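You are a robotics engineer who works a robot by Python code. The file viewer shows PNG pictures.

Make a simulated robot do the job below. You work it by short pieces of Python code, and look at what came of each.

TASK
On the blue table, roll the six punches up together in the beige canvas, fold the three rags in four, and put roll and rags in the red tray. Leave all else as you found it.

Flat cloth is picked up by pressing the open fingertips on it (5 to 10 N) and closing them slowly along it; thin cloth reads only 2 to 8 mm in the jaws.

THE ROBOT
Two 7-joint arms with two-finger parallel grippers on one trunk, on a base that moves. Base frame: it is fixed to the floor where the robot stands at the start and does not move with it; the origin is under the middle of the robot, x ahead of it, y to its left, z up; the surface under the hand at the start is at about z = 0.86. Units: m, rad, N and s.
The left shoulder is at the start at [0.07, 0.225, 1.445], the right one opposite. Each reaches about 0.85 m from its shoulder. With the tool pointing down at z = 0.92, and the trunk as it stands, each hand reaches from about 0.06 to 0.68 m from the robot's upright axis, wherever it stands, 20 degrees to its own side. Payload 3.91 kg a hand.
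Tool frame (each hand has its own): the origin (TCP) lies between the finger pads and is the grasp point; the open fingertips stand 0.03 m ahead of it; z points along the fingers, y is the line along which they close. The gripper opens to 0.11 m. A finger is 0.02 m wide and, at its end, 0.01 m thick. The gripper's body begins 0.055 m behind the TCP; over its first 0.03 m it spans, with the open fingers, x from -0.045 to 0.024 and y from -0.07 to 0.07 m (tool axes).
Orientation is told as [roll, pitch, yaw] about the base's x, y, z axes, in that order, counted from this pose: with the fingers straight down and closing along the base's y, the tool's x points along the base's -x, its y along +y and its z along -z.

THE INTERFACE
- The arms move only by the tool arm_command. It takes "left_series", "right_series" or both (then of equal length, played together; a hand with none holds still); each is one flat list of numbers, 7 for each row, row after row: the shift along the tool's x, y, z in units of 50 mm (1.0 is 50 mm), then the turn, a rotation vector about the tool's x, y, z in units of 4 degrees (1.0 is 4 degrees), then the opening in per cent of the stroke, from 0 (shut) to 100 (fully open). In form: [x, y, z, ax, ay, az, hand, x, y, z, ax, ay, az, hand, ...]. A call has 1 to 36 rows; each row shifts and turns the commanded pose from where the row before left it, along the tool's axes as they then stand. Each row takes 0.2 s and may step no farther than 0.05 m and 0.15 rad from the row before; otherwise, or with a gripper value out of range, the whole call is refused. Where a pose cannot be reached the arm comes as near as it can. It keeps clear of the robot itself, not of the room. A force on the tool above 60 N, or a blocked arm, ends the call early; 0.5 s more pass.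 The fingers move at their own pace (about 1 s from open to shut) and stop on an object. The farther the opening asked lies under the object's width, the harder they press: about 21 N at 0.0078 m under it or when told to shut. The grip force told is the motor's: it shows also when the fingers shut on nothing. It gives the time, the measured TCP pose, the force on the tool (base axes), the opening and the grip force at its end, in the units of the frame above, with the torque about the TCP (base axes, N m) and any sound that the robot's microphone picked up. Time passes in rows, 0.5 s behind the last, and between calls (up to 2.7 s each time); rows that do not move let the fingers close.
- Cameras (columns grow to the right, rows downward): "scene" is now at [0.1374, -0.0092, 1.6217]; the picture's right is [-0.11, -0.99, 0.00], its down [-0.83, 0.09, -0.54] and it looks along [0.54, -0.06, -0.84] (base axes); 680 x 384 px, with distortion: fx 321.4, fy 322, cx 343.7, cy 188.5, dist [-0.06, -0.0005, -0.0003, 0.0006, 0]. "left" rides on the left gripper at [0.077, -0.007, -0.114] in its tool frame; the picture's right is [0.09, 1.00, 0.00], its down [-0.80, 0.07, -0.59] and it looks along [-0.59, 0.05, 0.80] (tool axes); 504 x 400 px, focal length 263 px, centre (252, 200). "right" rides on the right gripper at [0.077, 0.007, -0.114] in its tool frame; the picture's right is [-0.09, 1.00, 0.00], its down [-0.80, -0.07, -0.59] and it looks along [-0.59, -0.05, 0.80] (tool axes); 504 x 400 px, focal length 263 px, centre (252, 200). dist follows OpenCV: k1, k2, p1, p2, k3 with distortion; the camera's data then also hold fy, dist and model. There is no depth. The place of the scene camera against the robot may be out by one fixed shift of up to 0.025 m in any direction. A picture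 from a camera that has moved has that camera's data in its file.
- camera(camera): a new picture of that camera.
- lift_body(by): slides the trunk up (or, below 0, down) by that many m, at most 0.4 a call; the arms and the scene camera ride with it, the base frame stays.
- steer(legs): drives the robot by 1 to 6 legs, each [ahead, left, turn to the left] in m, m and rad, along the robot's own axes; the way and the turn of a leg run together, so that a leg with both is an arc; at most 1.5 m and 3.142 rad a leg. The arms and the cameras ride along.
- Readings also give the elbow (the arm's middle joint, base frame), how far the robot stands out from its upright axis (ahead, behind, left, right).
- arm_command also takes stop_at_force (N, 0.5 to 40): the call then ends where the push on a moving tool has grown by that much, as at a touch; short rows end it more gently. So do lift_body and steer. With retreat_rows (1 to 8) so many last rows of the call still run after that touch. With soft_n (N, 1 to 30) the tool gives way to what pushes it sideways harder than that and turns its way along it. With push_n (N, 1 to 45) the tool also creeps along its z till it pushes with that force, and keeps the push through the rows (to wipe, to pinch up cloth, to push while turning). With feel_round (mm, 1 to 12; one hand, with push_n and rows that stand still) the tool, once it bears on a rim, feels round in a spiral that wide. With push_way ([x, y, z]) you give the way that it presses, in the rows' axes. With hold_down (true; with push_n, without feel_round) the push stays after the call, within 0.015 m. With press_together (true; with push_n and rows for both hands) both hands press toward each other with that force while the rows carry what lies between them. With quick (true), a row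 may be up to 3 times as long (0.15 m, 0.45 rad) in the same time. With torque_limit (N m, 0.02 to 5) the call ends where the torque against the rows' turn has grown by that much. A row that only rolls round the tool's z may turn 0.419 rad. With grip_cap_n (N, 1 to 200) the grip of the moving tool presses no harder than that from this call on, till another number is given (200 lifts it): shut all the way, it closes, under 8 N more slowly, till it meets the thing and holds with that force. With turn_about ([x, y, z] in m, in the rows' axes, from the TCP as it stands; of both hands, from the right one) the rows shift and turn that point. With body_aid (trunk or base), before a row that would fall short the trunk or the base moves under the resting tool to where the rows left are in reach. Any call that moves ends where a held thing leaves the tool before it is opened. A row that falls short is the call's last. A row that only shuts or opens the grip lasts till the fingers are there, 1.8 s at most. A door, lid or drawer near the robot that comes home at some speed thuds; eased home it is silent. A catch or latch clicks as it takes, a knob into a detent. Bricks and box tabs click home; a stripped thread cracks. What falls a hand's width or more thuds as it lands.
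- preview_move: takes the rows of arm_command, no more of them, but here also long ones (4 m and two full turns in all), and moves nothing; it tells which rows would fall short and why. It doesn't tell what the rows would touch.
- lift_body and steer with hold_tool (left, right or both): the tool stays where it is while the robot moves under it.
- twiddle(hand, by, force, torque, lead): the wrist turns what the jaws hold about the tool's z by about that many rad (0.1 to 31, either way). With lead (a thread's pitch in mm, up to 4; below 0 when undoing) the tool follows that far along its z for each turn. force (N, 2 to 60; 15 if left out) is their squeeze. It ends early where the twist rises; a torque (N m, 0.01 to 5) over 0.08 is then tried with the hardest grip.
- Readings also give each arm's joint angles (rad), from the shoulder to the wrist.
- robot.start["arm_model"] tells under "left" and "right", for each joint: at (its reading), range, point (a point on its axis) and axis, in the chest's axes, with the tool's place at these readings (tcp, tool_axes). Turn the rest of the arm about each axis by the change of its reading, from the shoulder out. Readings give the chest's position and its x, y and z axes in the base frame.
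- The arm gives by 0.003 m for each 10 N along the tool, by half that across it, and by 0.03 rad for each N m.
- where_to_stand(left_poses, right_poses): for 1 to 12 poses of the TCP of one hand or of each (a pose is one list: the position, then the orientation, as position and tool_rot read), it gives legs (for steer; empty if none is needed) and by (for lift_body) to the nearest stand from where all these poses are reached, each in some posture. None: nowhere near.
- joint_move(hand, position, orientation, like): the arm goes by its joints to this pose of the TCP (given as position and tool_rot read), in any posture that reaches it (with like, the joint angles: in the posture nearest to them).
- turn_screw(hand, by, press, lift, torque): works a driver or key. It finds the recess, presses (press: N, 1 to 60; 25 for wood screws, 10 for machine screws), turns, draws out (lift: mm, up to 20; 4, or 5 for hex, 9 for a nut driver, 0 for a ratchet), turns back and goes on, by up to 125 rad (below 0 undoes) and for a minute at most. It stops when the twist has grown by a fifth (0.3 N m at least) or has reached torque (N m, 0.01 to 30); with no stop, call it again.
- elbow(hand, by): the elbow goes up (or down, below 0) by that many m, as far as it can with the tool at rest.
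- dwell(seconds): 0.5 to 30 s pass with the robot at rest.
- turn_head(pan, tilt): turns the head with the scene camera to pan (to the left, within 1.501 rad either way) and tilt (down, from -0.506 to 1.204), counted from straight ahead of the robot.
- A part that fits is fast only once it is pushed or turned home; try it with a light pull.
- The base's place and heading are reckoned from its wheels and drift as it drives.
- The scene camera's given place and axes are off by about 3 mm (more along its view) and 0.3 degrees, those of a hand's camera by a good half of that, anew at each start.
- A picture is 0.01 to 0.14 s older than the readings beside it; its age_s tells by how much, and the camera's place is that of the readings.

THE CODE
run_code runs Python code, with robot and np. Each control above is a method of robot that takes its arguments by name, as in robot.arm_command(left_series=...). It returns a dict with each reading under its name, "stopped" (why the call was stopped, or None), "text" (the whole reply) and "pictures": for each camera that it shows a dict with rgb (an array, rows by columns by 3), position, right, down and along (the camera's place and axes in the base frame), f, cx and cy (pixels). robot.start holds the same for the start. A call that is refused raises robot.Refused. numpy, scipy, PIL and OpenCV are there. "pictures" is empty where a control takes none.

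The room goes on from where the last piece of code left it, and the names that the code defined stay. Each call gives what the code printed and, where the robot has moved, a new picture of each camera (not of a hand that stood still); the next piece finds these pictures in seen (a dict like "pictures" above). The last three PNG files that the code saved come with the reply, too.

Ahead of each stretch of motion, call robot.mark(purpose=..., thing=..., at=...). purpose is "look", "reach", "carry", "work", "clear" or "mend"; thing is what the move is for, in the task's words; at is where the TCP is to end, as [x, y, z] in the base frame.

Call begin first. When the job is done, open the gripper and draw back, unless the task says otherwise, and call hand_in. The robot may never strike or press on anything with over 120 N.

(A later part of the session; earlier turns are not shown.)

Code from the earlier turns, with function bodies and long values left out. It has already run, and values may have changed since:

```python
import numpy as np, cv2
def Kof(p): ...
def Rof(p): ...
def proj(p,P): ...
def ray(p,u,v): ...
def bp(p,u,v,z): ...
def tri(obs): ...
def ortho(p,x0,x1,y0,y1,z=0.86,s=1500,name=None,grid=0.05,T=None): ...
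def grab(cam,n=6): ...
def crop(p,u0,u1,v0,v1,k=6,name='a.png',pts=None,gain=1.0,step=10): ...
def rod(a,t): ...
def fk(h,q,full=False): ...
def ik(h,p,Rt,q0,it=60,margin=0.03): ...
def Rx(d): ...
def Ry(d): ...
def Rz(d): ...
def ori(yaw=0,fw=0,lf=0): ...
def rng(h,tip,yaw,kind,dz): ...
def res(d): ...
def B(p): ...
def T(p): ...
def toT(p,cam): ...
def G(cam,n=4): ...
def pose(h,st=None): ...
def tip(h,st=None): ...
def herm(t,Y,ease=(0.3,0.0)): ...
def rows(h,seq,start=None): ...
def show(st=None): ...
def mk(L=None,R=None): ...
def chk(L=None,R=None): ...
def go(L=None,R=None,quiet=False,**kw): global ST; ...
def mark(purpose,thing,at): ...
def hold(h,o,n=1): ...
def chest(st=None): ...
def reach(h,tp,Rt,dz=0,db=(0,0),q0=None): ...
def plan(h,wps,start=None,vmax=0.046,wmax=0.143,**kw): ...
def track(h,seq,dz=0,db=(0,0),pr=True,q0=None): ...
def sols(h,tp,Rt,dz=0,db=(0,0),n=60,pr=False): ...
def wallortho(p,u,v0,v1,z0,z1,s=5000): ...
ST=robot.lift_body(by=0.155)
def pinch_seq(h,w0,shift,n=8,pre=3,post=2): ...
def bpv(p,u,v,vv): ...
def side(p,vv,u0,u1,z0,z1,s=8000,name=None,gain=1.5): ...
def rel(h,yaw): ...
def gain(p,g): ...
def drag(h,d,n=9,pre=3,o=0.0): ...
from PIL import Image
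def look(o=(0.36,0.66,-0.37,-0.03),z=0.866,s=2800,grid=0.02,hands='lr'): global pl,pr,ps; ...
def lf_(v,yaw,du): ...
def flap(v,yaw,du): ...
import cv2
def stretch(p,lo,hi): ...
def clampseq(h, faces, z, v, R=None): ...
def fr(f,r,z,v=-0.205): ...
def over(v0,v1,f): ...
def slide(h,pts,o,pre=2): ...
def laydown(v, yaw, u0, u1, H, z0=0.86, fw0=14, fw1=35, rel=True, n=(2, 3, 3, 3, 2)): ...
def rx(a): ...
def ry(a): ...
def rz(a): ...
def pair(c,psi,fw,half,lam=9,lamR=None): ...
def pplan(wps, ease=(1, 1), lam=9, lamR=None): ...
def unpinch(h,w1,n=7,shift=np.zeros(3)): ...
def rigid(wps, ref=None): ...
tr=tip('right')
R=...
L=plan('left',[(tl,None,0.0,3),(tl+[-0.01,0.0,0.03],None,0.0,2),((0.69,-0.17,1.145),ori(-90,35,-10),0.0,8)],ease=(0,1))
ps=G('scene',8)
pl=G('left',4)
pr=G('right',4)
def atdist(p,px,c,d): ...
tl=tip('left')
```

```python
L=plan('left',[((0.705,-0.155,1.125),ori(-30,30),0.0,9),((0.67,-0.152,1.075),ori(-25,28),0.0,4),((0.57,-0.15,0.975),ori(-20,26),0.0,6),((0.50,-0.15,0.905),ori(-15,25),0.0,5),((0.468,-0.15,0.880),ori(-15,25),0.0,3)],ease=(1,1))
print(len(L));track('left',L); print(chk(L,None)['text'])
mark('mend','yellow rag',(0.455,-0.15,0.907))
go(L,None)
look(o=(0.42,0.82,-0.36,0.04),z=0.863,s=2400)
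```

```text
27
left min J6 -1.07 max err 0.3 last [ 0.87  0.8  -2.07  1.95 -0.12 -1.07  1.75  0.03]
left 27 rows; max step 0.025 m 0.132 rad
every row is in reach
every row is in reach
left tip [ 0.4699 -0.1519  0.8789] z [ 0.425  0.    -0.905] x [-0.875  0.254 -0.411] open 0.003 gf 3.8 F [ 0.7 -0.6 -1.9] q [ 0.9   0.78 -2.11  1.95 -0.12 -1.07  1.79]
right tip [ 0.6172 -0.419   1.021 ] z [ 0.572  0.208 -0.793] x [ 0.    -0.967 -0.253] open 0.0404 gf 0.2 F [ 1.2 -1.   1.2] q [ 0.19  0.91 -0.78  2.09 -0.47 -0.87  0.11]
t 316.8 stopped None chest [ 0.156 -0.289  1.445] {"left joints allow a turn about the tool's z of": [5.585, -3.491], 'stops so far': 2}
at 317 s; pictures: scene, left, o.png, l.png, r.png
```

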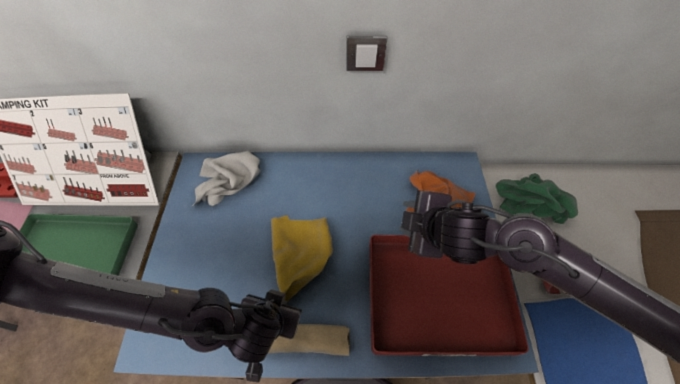

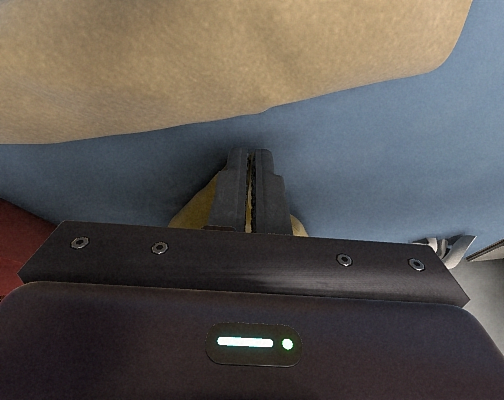

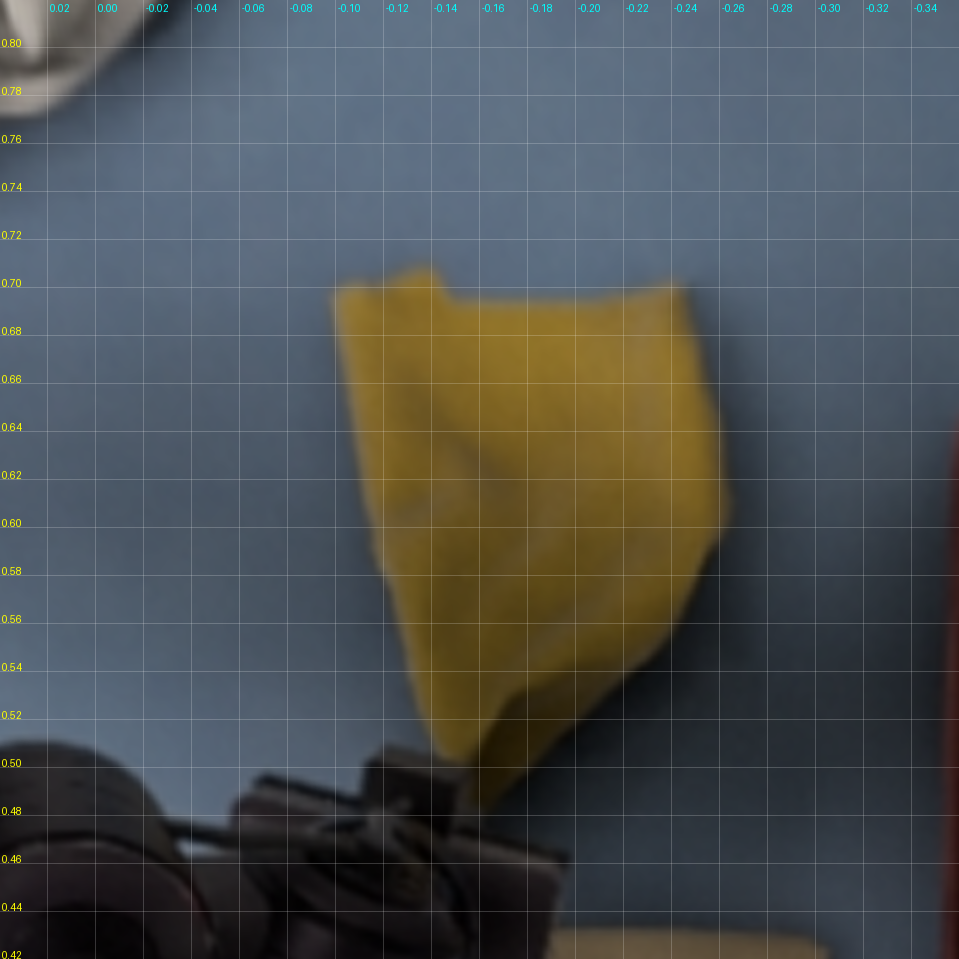

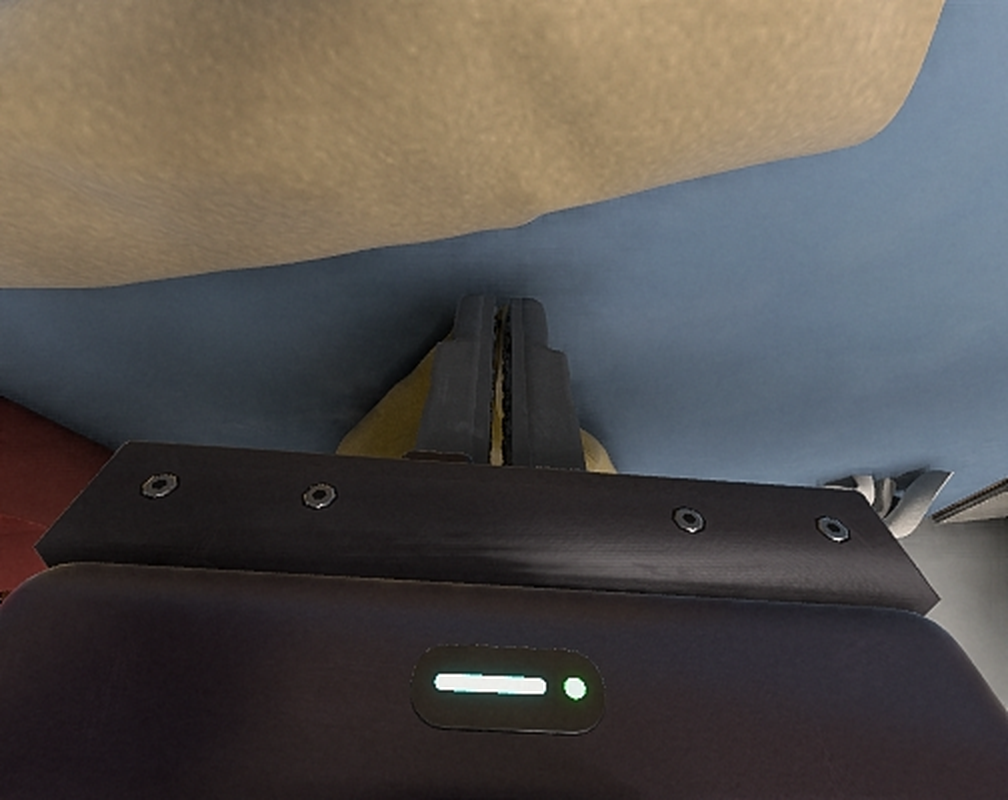

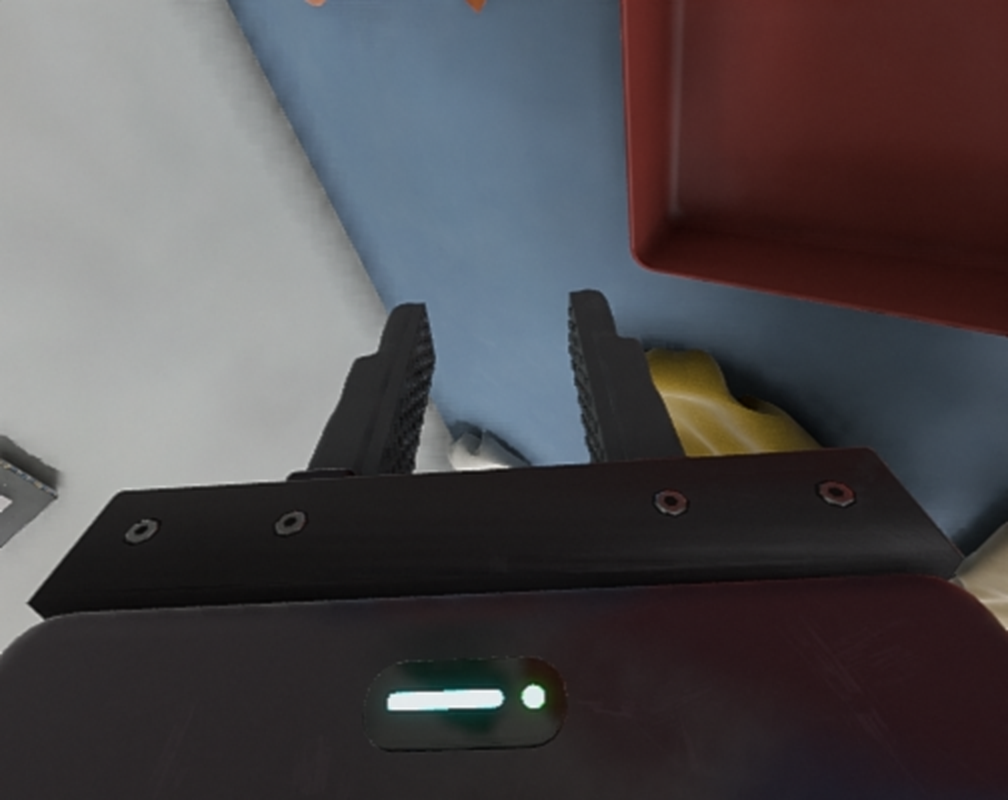

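```python
L=plan('left',[((0.475,-0.152,0.98),ori(-15,28),0.0,5),((0.485,-0.155,1.103),ori(-15,30),0.0,6),((0.525,-0.158,1.095),ori(-15,28),0.0,3),((0.645,-0.16,0.985),ori(-15,18),0.0,6),((0.715,-0.16,0.91),ori(-15,10),0.0,4),((0.742,-0.16,0.885),ori(-15,10),0.0,3)],ease=(1,1))
print(len(L));track('left',L); print(chk(L,None)['text'])
mark('mend','yellow rag',(0.737,-0.16,0.915))
go(L,None)
look(o=(0.42,0.82,-0.36,0.04),z=0.863,s=2400)
```

```text
27
left min J6 -1.64 max err 7.4 last [ 0.59  0.15 -0.52  0.88 -0.72 -1.07  0.84  0.02]
left 27 rows; max step 0.032 m 0.046 rad
every row is in reach
every row is in reach
left tip [ 0.7428 -0.16    0.8847] z [ 0.174  0.001 -0.985] x [-0.951  0.258 -0.168] open 0.003 gf 3.5 F [ 1.4 -0.5 -0.5] q [ 0.56  0.15 -0.5   0.92 -0.71 -1.09  0.82]
right tip [ 0.6175 -0.4196  1.0209] z [ 0.572  0.208 -0.793] x [ 0.    -0.967 -0.253] open 0.0404 gf 0.0 F [ 1.8 -0.9  0.6] q [ 0.19  0.91 -0.78  2.09 -0.47 -0.87  0.11]
t 323.1 stopped None chest [ 0.158 -0.289  1.445] {"left joints allow a turn about the tool's z of": [5.411, -2.443], 'stops so far': 2}
at 323 s; pictures: scene, left, o.png, l.png, r.png
```

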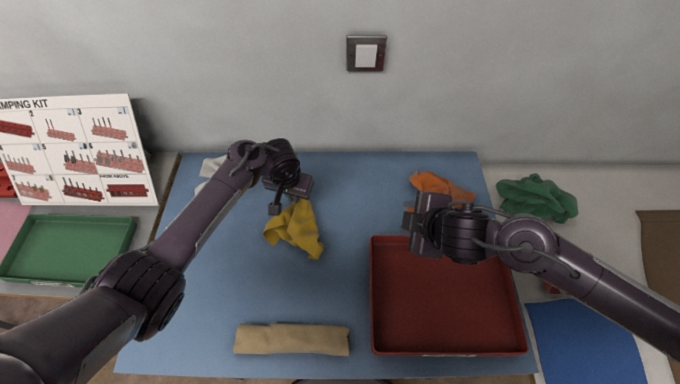

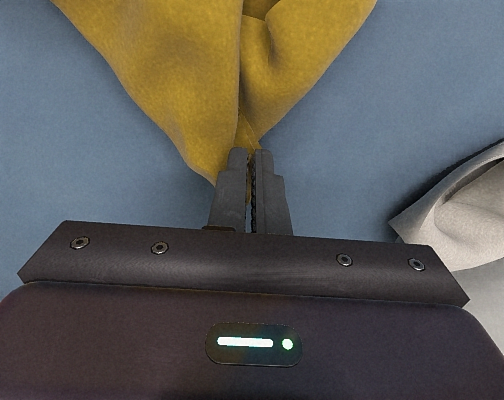

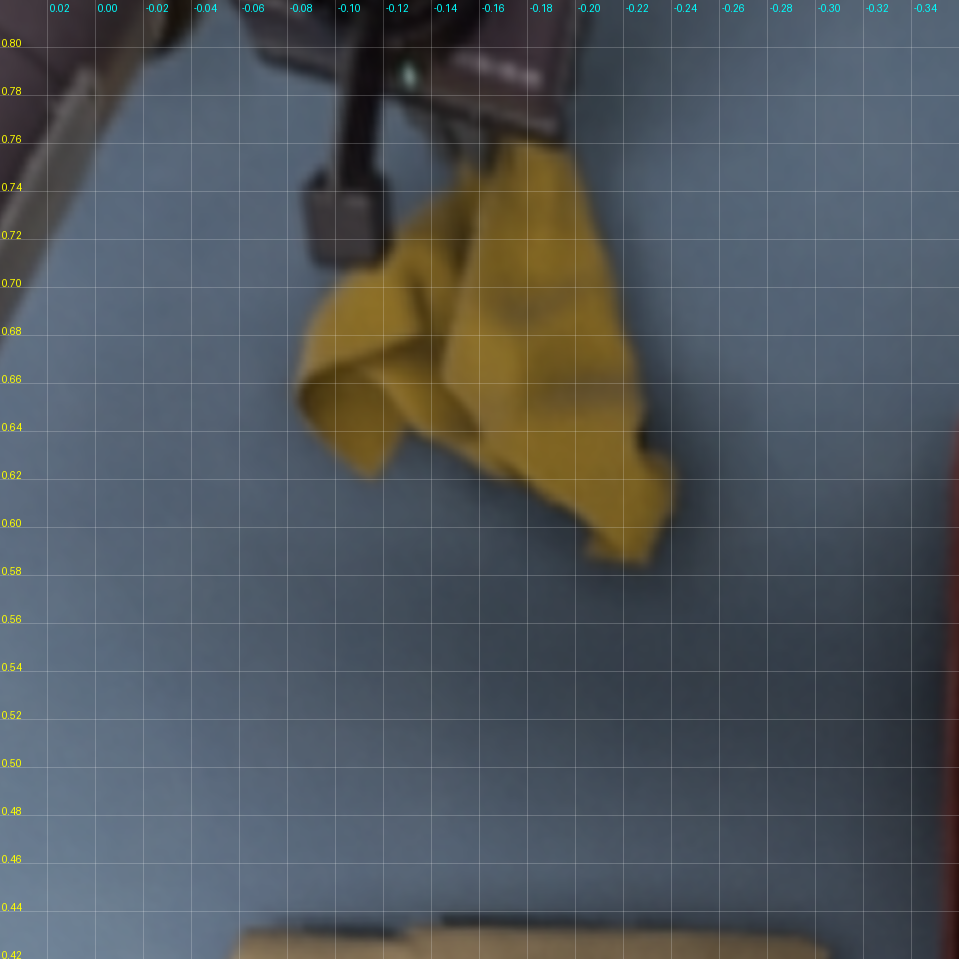

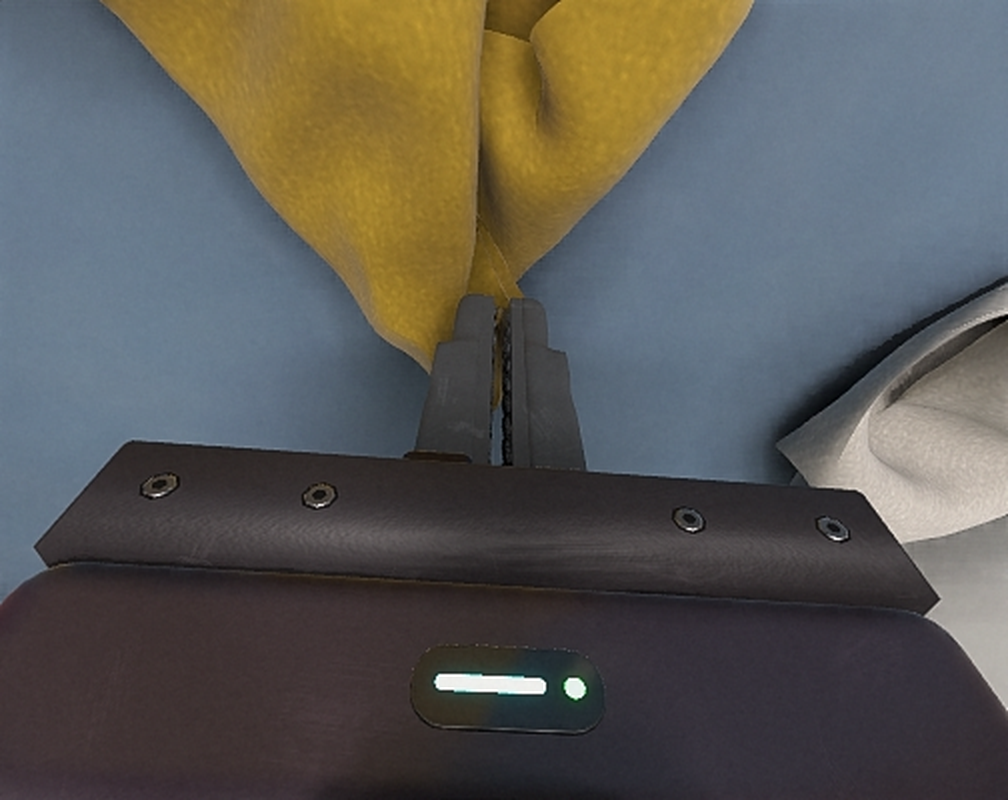

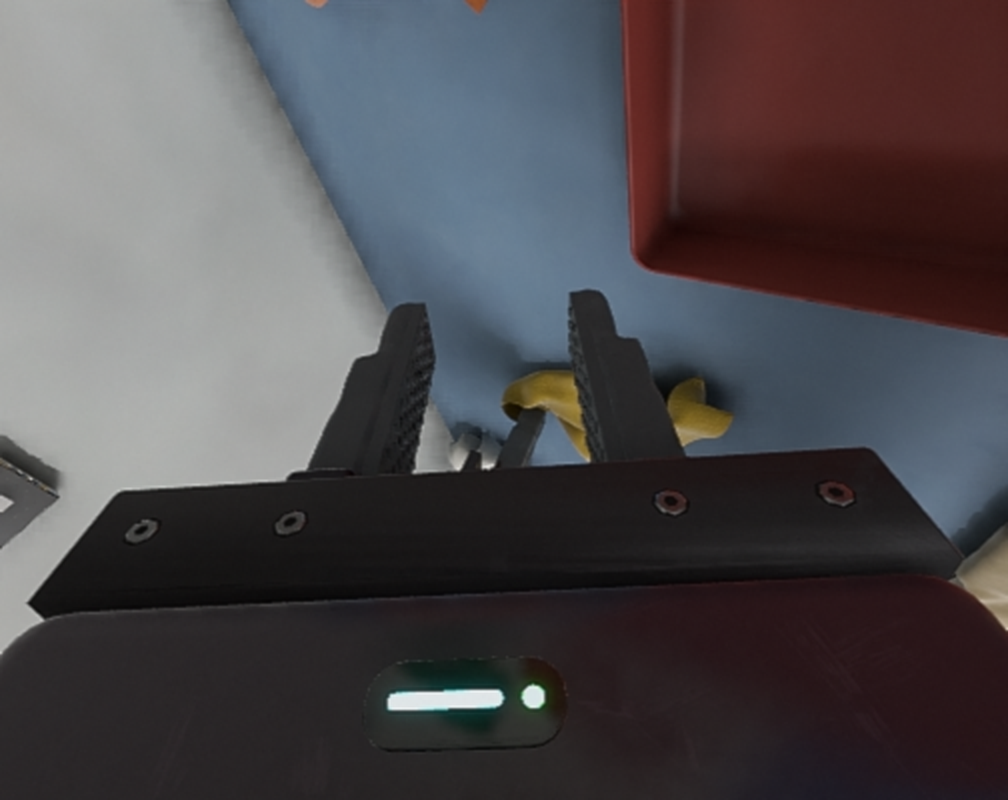

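```python
ps=G('scene',16)
def sharp(p,a=1.2,s=1.0):
    q=dict(p); im=p['rgb'].astype(np.float32); bl=cv2.GaussianBlur(im,(0,0),s); q['rgb']=np.clip(im+a*(im-bl),0,255).astype(p['rgb'].dtype); return q
crop(sharp(ps),255,335,190,270,k=12,name='o.png',gain=1.8)
```

```text
at 323 s; pictures: o.png
```

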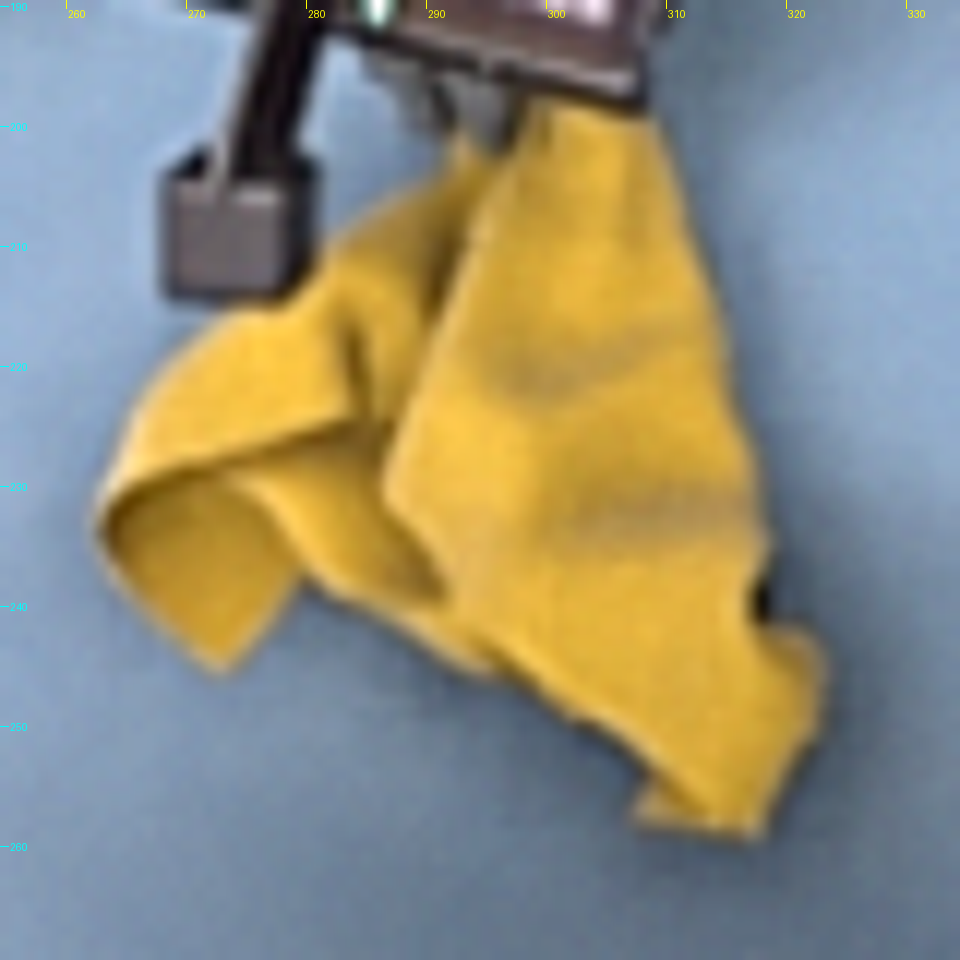

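```python
tl=tip('left')
L=plan('left',[(tl,None,0.03,2),(tl+[0,0.01,0.05],ori(-18,8),0.032,3),((0.685,-0.115,0.975),ori(-35,-4),0.05,6)],ease=(0,1))
R=plan('right',[((0.635,-0.27,0.975),ori(55,10,8),0.05,11)],ease=(1,1))
print(len(L),len(R));track('left',L);track('right',R); print(chk(L,R)['text'])
```

```text
11 11
left min J6 -1.64 max err 18.4 last [ 0.59 -0.01  0.11  0.95 -1.44 -1.64  0.74 18.38]
right min J6 -1.39 max err 0.0 last [ 0.36 -0.03 -0.44  1.39 -1.22 -1.39  0.73  0.01]
left 11 rows; max step 0.022 m 0.072 rad
right 11 rows; max step 0.015 m 0.072 rad
left hand would fall short: row 11 (row 11: the arm would meet the robot's body; short by 0.013 m and 0.052 rad; another posture of the arm reaches the last pose; with body_aid the robot looks for a place from which the rows are in reach)
left hand would fall short: row 11 (row 11: the arm would meet the robot's body; short by 0.013 m and 0.052 rad; another posture of the arm reaches the last pose; with body_aid the robot looks for a place from which the rows are in reach)
at 323 s; pictures: scene
```

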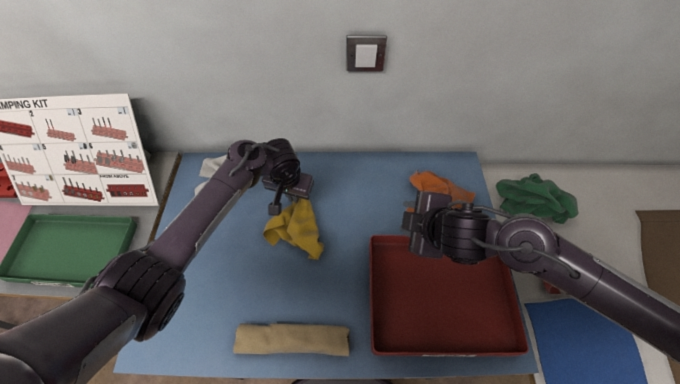

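```python
L=plan('left',[(tl,None,0.03,2),(tl+[0,0.01,0.05],ori(-18,12,-3),0.032,3),((0.70,-0.125,0.97),ori(-35,12,-10),0.05,6)],ease=(0,1))
track('left',L); t=chk(L,R)['text']; print(t)
if t.startswith('every'):
    mark('mend','yellow rag',(0.695,-0.12,1.0))
    go(L,R)
    look(o=(0.52,0.82,-0.32,0.0),z=0.863,s=3000)
```

```text
left min J6 -1.17 max err 0.1 last [ 0.4   0.23 -0.15  1.32 -1.33 -1.14  0.84  0.  ]
left 11 rows; max step 0.022 m 0.057 rad
right 11 rows; max step 0.015 m 0.072 rad
every row is in reach
every row is in reach
left tip [ 0.7002 -0.1244  0.9702] z [ 0.202 -0.172 -0.964] x [-0.803  0.534 -0.264] open 0.0501 gf 0.0 F [ 0.6 -0.4 -3.1] q [ 0.4   0.24 -0.16  1.33 -1.36 -1.13  0.88]
right tip [ 0.6372 -0.2695  0.975 ] z [ 0.175  0.136 -0.975] x [-0.569 -0.794 -0.213] open 0.0484 gf 0.0 F [ 0.5 -0.2  1.3] q [ 0.34 -0.04 -0.42  1.41 -1.2  -1.41  0.69]
t 326.5 stopped None chest [ 0.158 -0.287  1.444] {"left joints allow a turn about the tool's z of": [4.538, -3.142], "right joints allow a turn about the tool's z of": [3.316, -5.236], 'stops so far': 2}
at 327 s; pictures: scene, right, left, o.png, l.png, r.png
```

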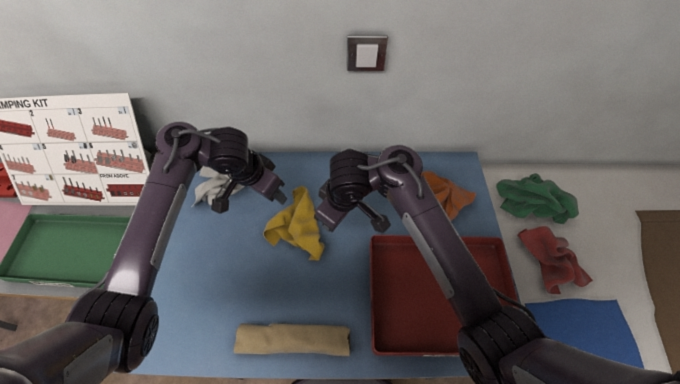

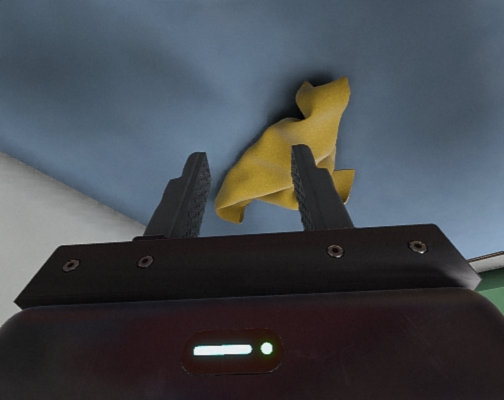

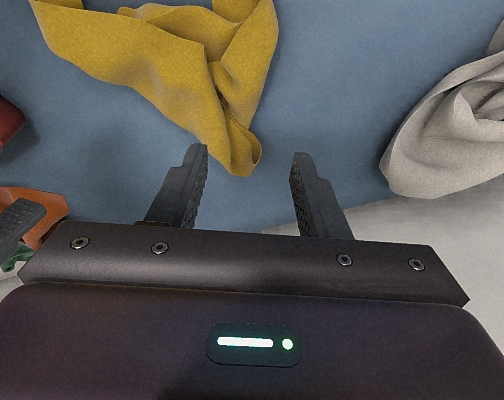

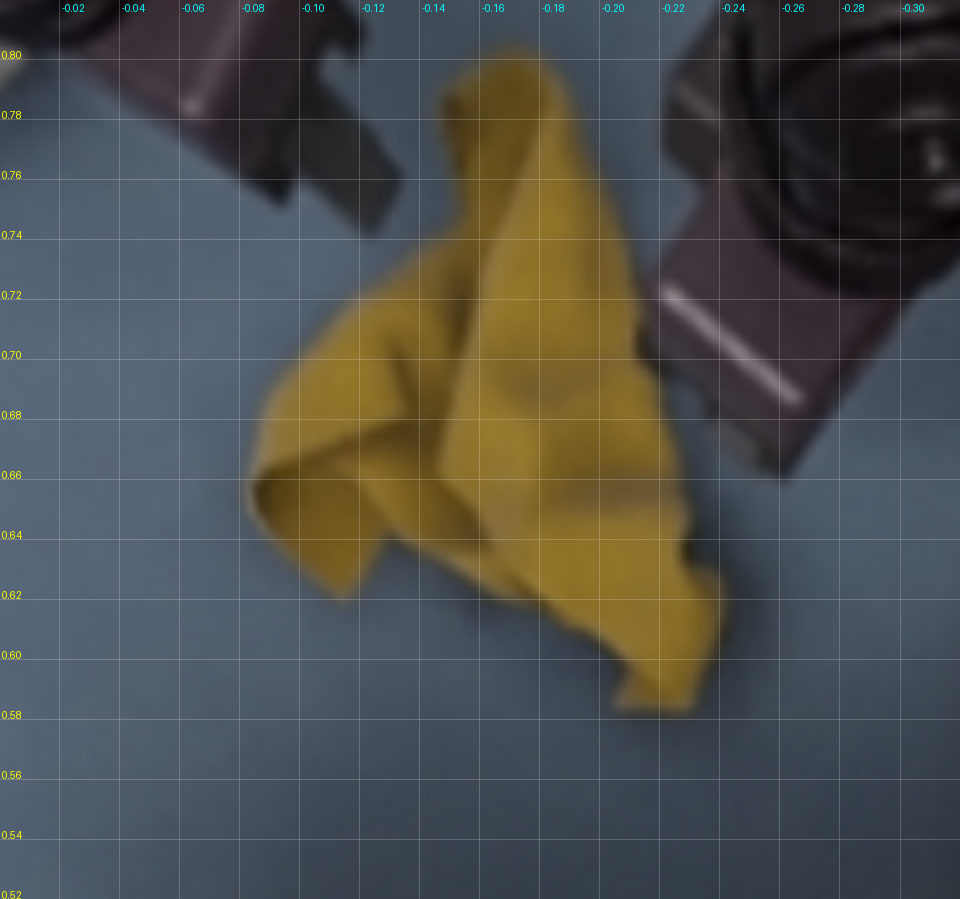

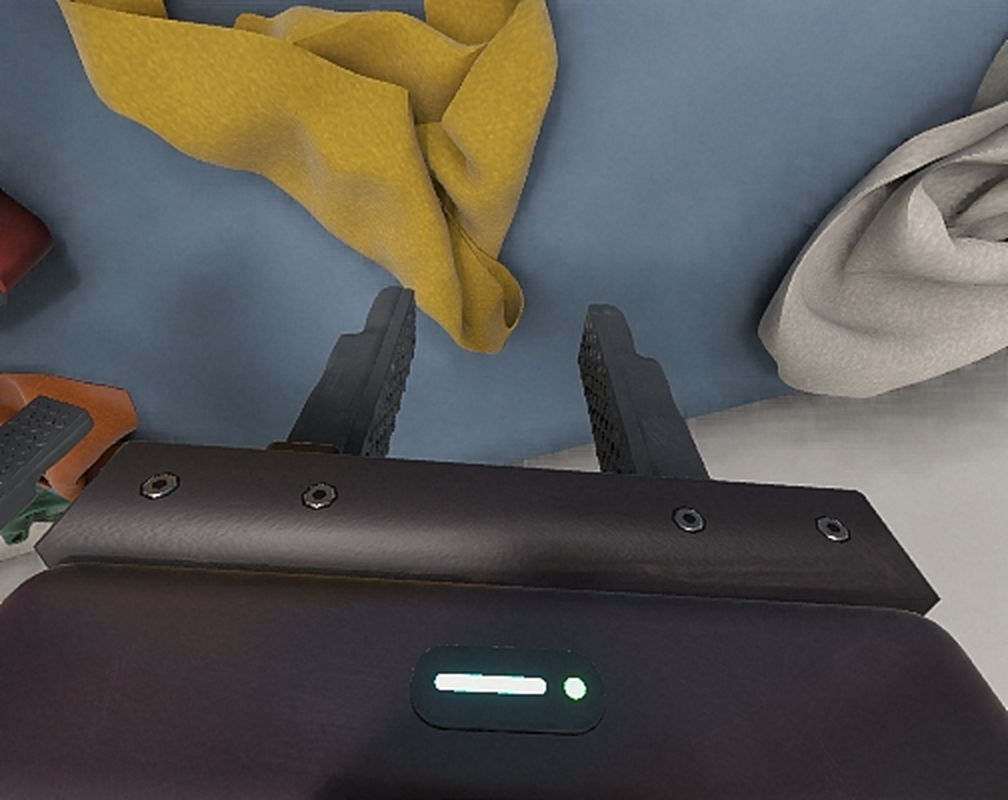

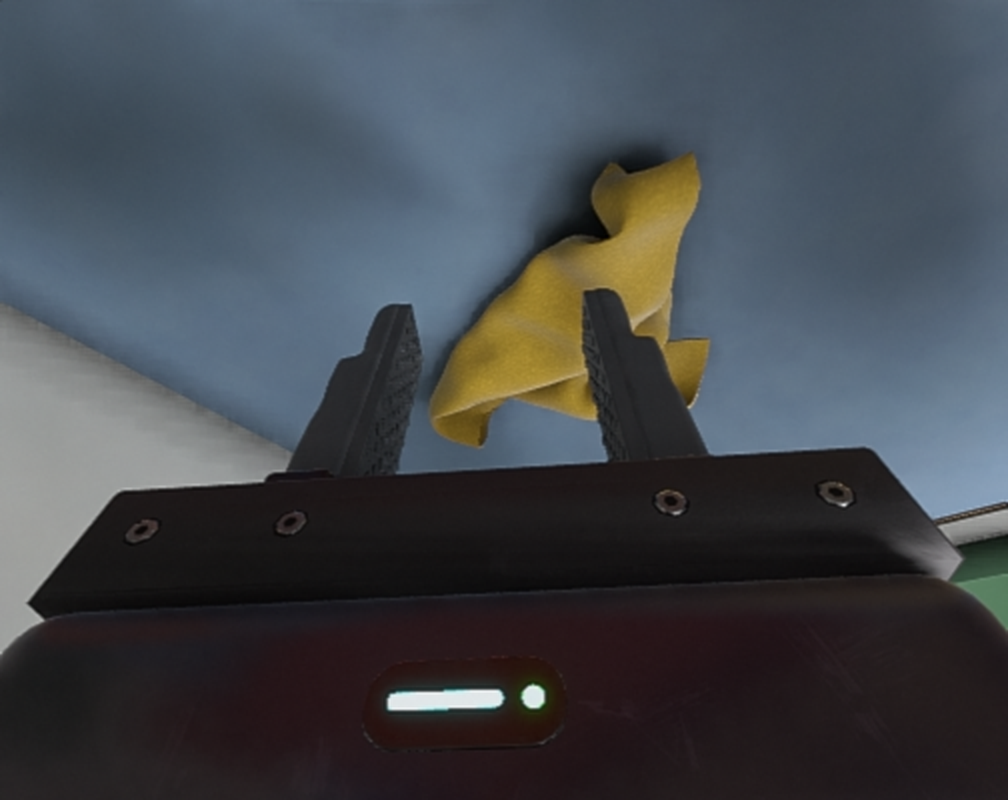

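```python
pl=G('left',10);pr=G('right',10)
crop(sharp(pl,0.8),110,290,0,185,k=6,name='l.png',gain=1.5)
crop(sharp(pr,0.8),205,365,65,230,k=6,name='r.png',gain=1.8)
ortho(sharp(pl,0.8),0.58,0.82,-0.27,-0.05,z=0.875,s=4400,name='o.png',grid=0.02)
```

```text
at 327 s; pictures: l.png, r.png, o.png
```

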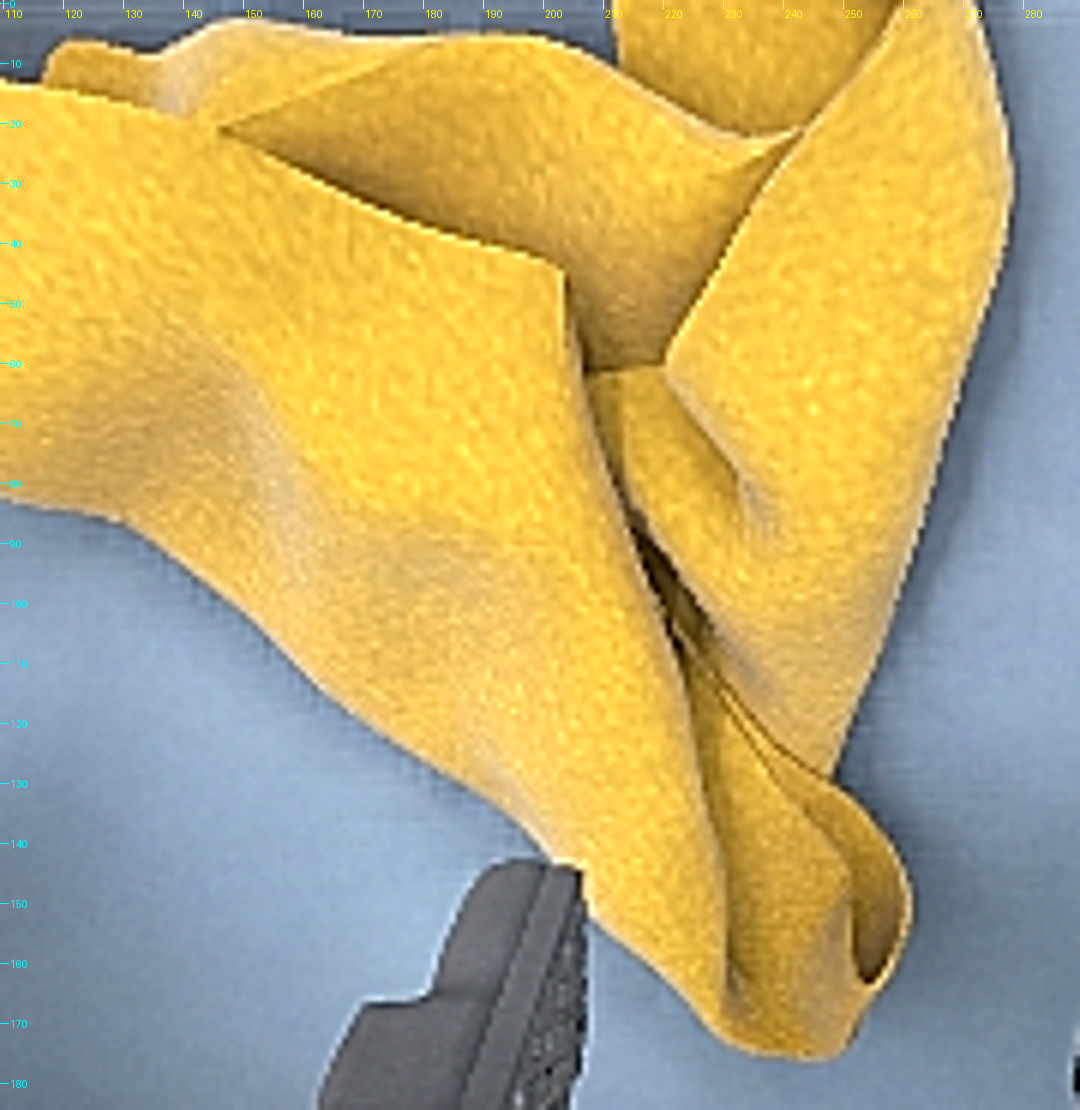

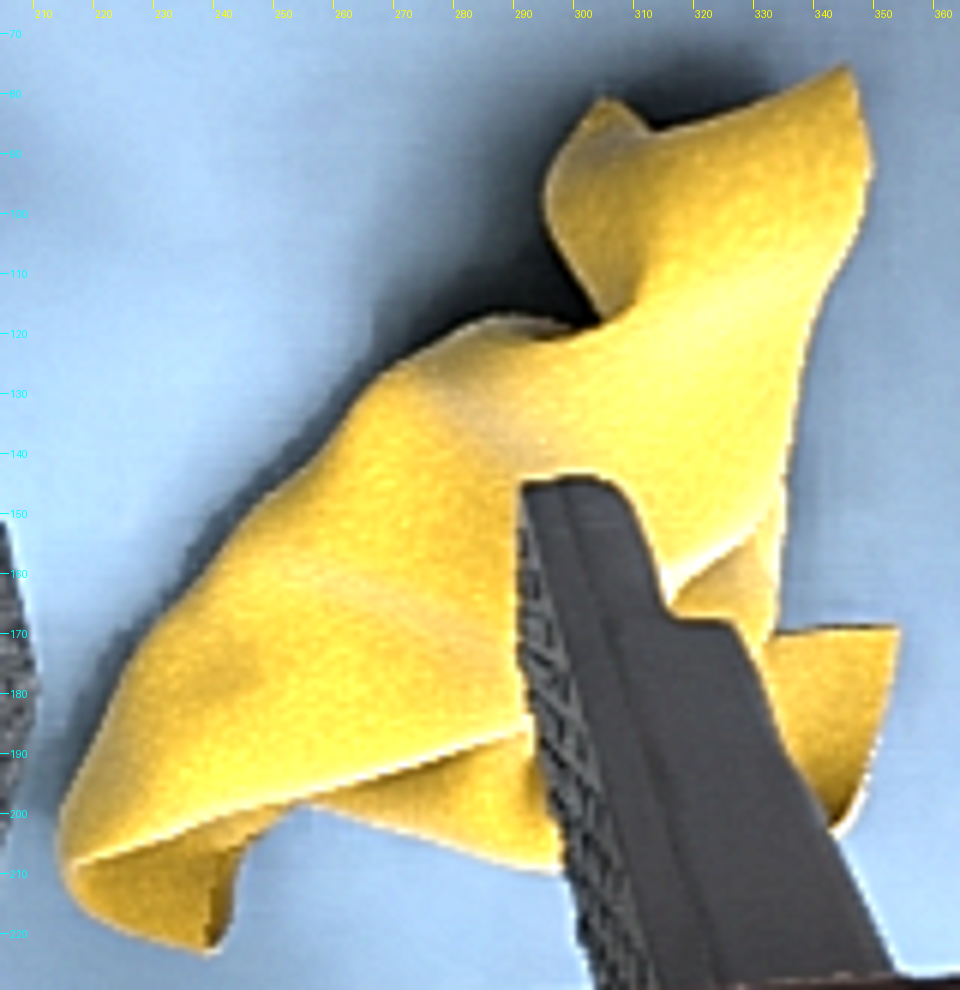

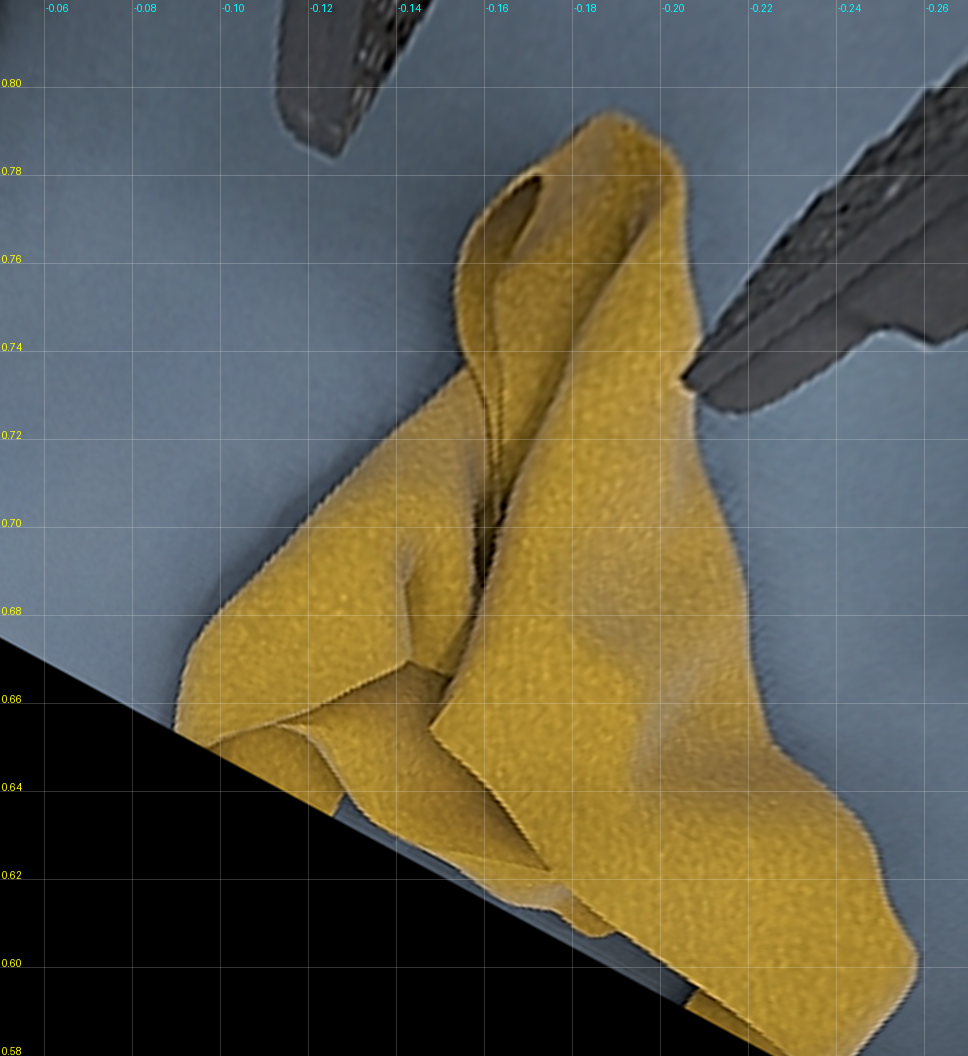

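```python
L=plan('left',[((0.628,-0.108,0.908),ori(-90,0),0.024,9)],ease=(1,1))
track('left',L); t=chk(L,None)['text']; print(t)
mark('reach','yellow rag',(0.632,-0.108,0.892))
go(L,None)
pl=G('left',8)
crop(sharp(pl,0.6),130,380,40,235,k=4,name='l.png',gain=1.5)
ortho(sharp(pl,0.6),0.55,0.70,-0.25,-0.06,z=0.862,s=5000,name='o.png',grid=0.01)
```

```text
left min J6 -1.11 max err 0.3 last [ 0.54  0.42 -0.66  1.23 -1.43 -0.93  0.28  0.  ]
left 9 rows; max step 0.010 m 0.125 rad
every row is in reach
every row is in reach
left tip [ 0.6269 -0.1077  0.9077] z [ 0.003 -0.003 -1.   ] x [ 0.002  1.    -0.003] open 0.0244 gf 0.0 F [ 1.8 -2.9 -1.8] q [ 0.47  0.37 -0.52  1.24 -1.46 -1.04  0.23]
right tip [ 0.6367 -0.2694  0.9752] z [ 0.175  0.136 -0.975] x [-0.569 -0.794 -0.213] open 0.0484 gf 0.1 F [ 0.5 -0.2  1.2] q [ 0.33 -0.04 -0.42  1.41 -1.2  -1.41  0.7 ]
t 328.7 stopped None chest [ 0.158 -0.287  1.444] {"left joints allow a turn about the tool's z of": [3.665, -5.585], 'stops so far': 2}
at 329 s; pictures: scene, left, l.png, o.png
```

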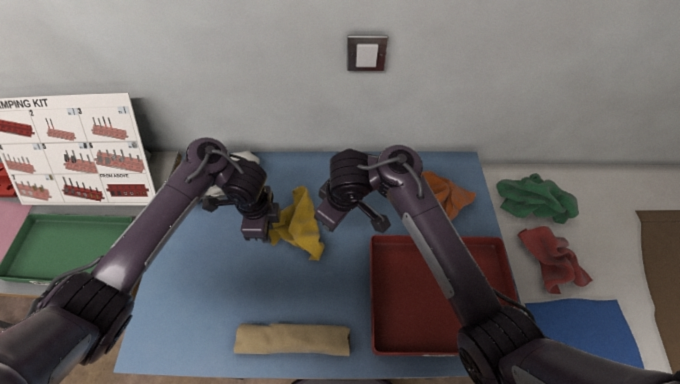

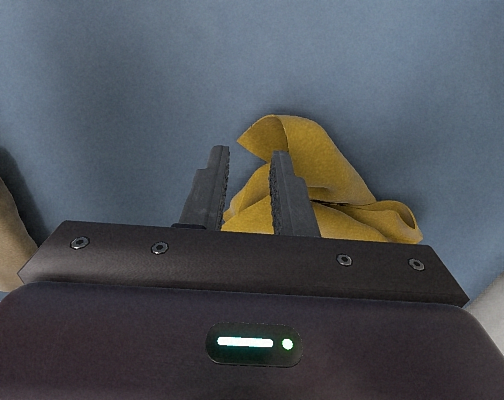

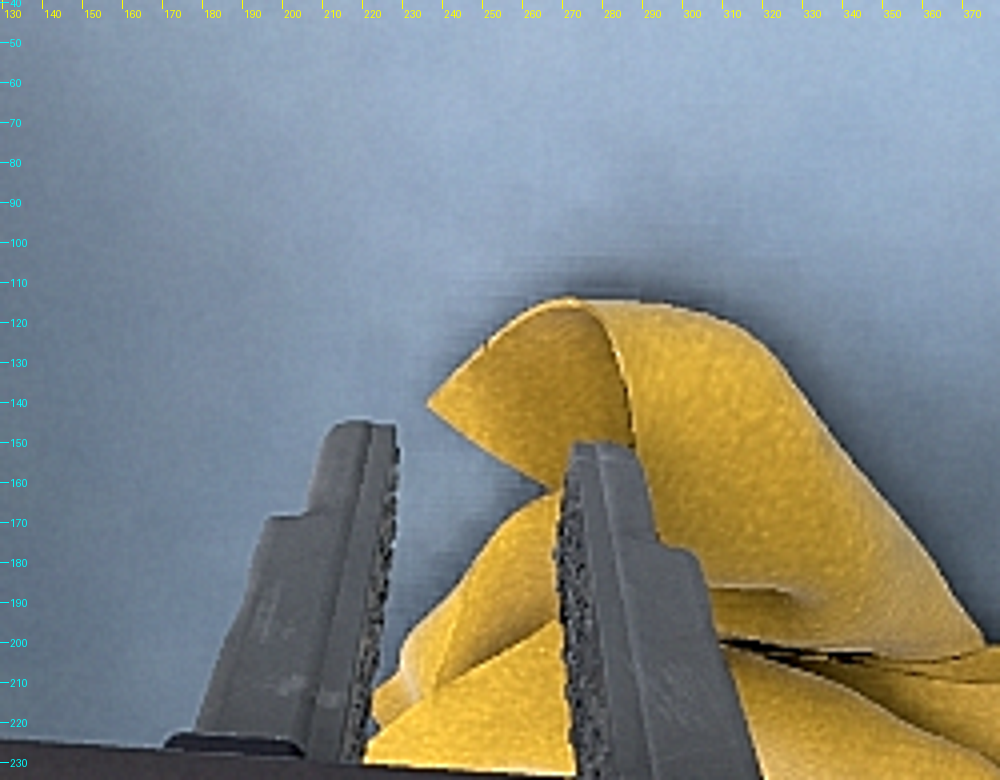

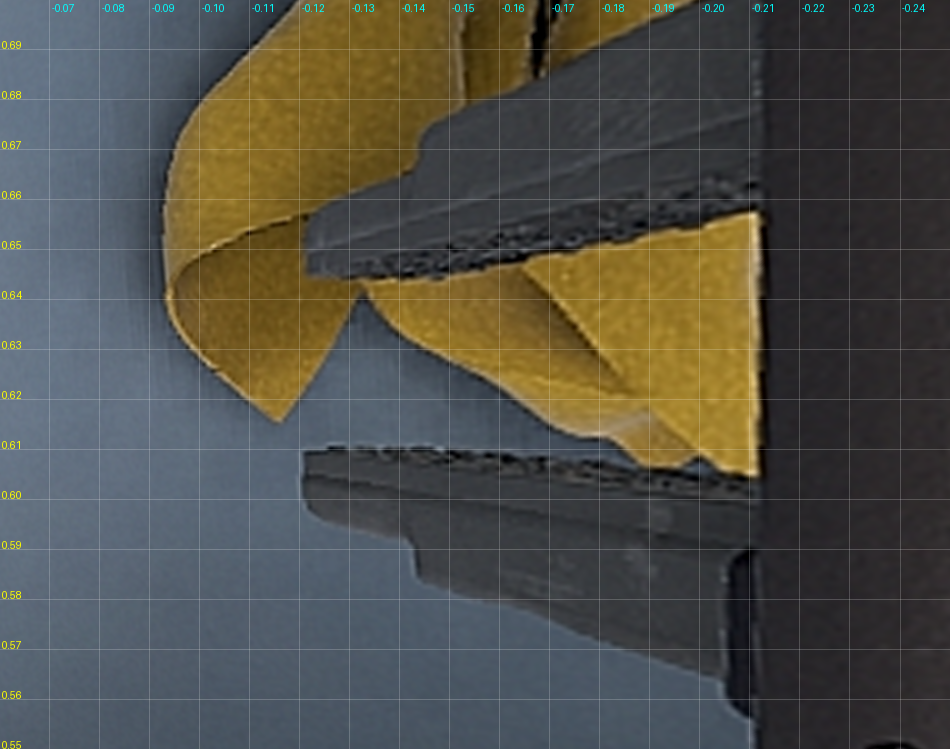

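```python
w0=0.023
L=plan('left',[((0.627,-0.113,0.872),ori(-90,0),w0,3),((0.632,-0.113,0.8642),None,w0,3)],ease=(1,1))
go(L,None,quiet=True)
def pinch2(h,w0,n=5,pre=2,shift=np.zeros(3),wl=0.008):
    p,Rm=pose(h); s=[(p.copy(),Rm,w0)]*pre
    s+=[(p+shift*(i+1)/(n+1),Rm,w0+(wl-w0)*(i+1)/n) for i in range(n)]
    s+=[(p+shift,Rm,0.0)]*3
    return s
mark('work','yellow rag',(0.632,-0.113,0.892))
go(pinch2('left',w0,n=4),None,push_n=7)
print(ST['left_opening'])
if ST['left_opening']>0.001:
    L=plan('left',[((0.625,-0.108,0.885),None,0.0,3),((0.575,-0.035,0.915),ori(-120,8,-8),0.0,7)],ease=(1,1)); track('left',L)
    go(L,None)
look(o=(0.50,0.82,-0.32,0.02),z=0.863,s=2900)
```

```text
left tip [ 0.6347 -0.1134  0.8621] z [ 0.005 -0.    -1.   ] x [0.002 1.    0.   ] open 0.0 gf 5.2 F [ 1.5 -1.2  6.1] q [ 0.48  0.36 -0.62  1.1  -1.19 -0.98  0.02]
right tip [ 0.6369 -0.2699  0.9754] z [ 0.176  0.137 -0.975] x [-0.569 -0.794 -0.214] open 0.0484 gf 0.0 F [ 0.7 -0.1  1.5] q [ 0.34 -0.04 -0.42  1.41 -1.2  -1.41  0.69]
t 337.4 stopped None chest [ 0.157 -0.288  1.444] {'left_mean force': [1.5, -0.37, 6.47], 'right_mean force': [0.66, 0.12, 1.46], "left joints allow a turn about the tool's z of": [4.014, -4.887], 'stops so far': 2}
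0.0
at 337 s; pictures: scene, left, o.png, l.png, r.png
```

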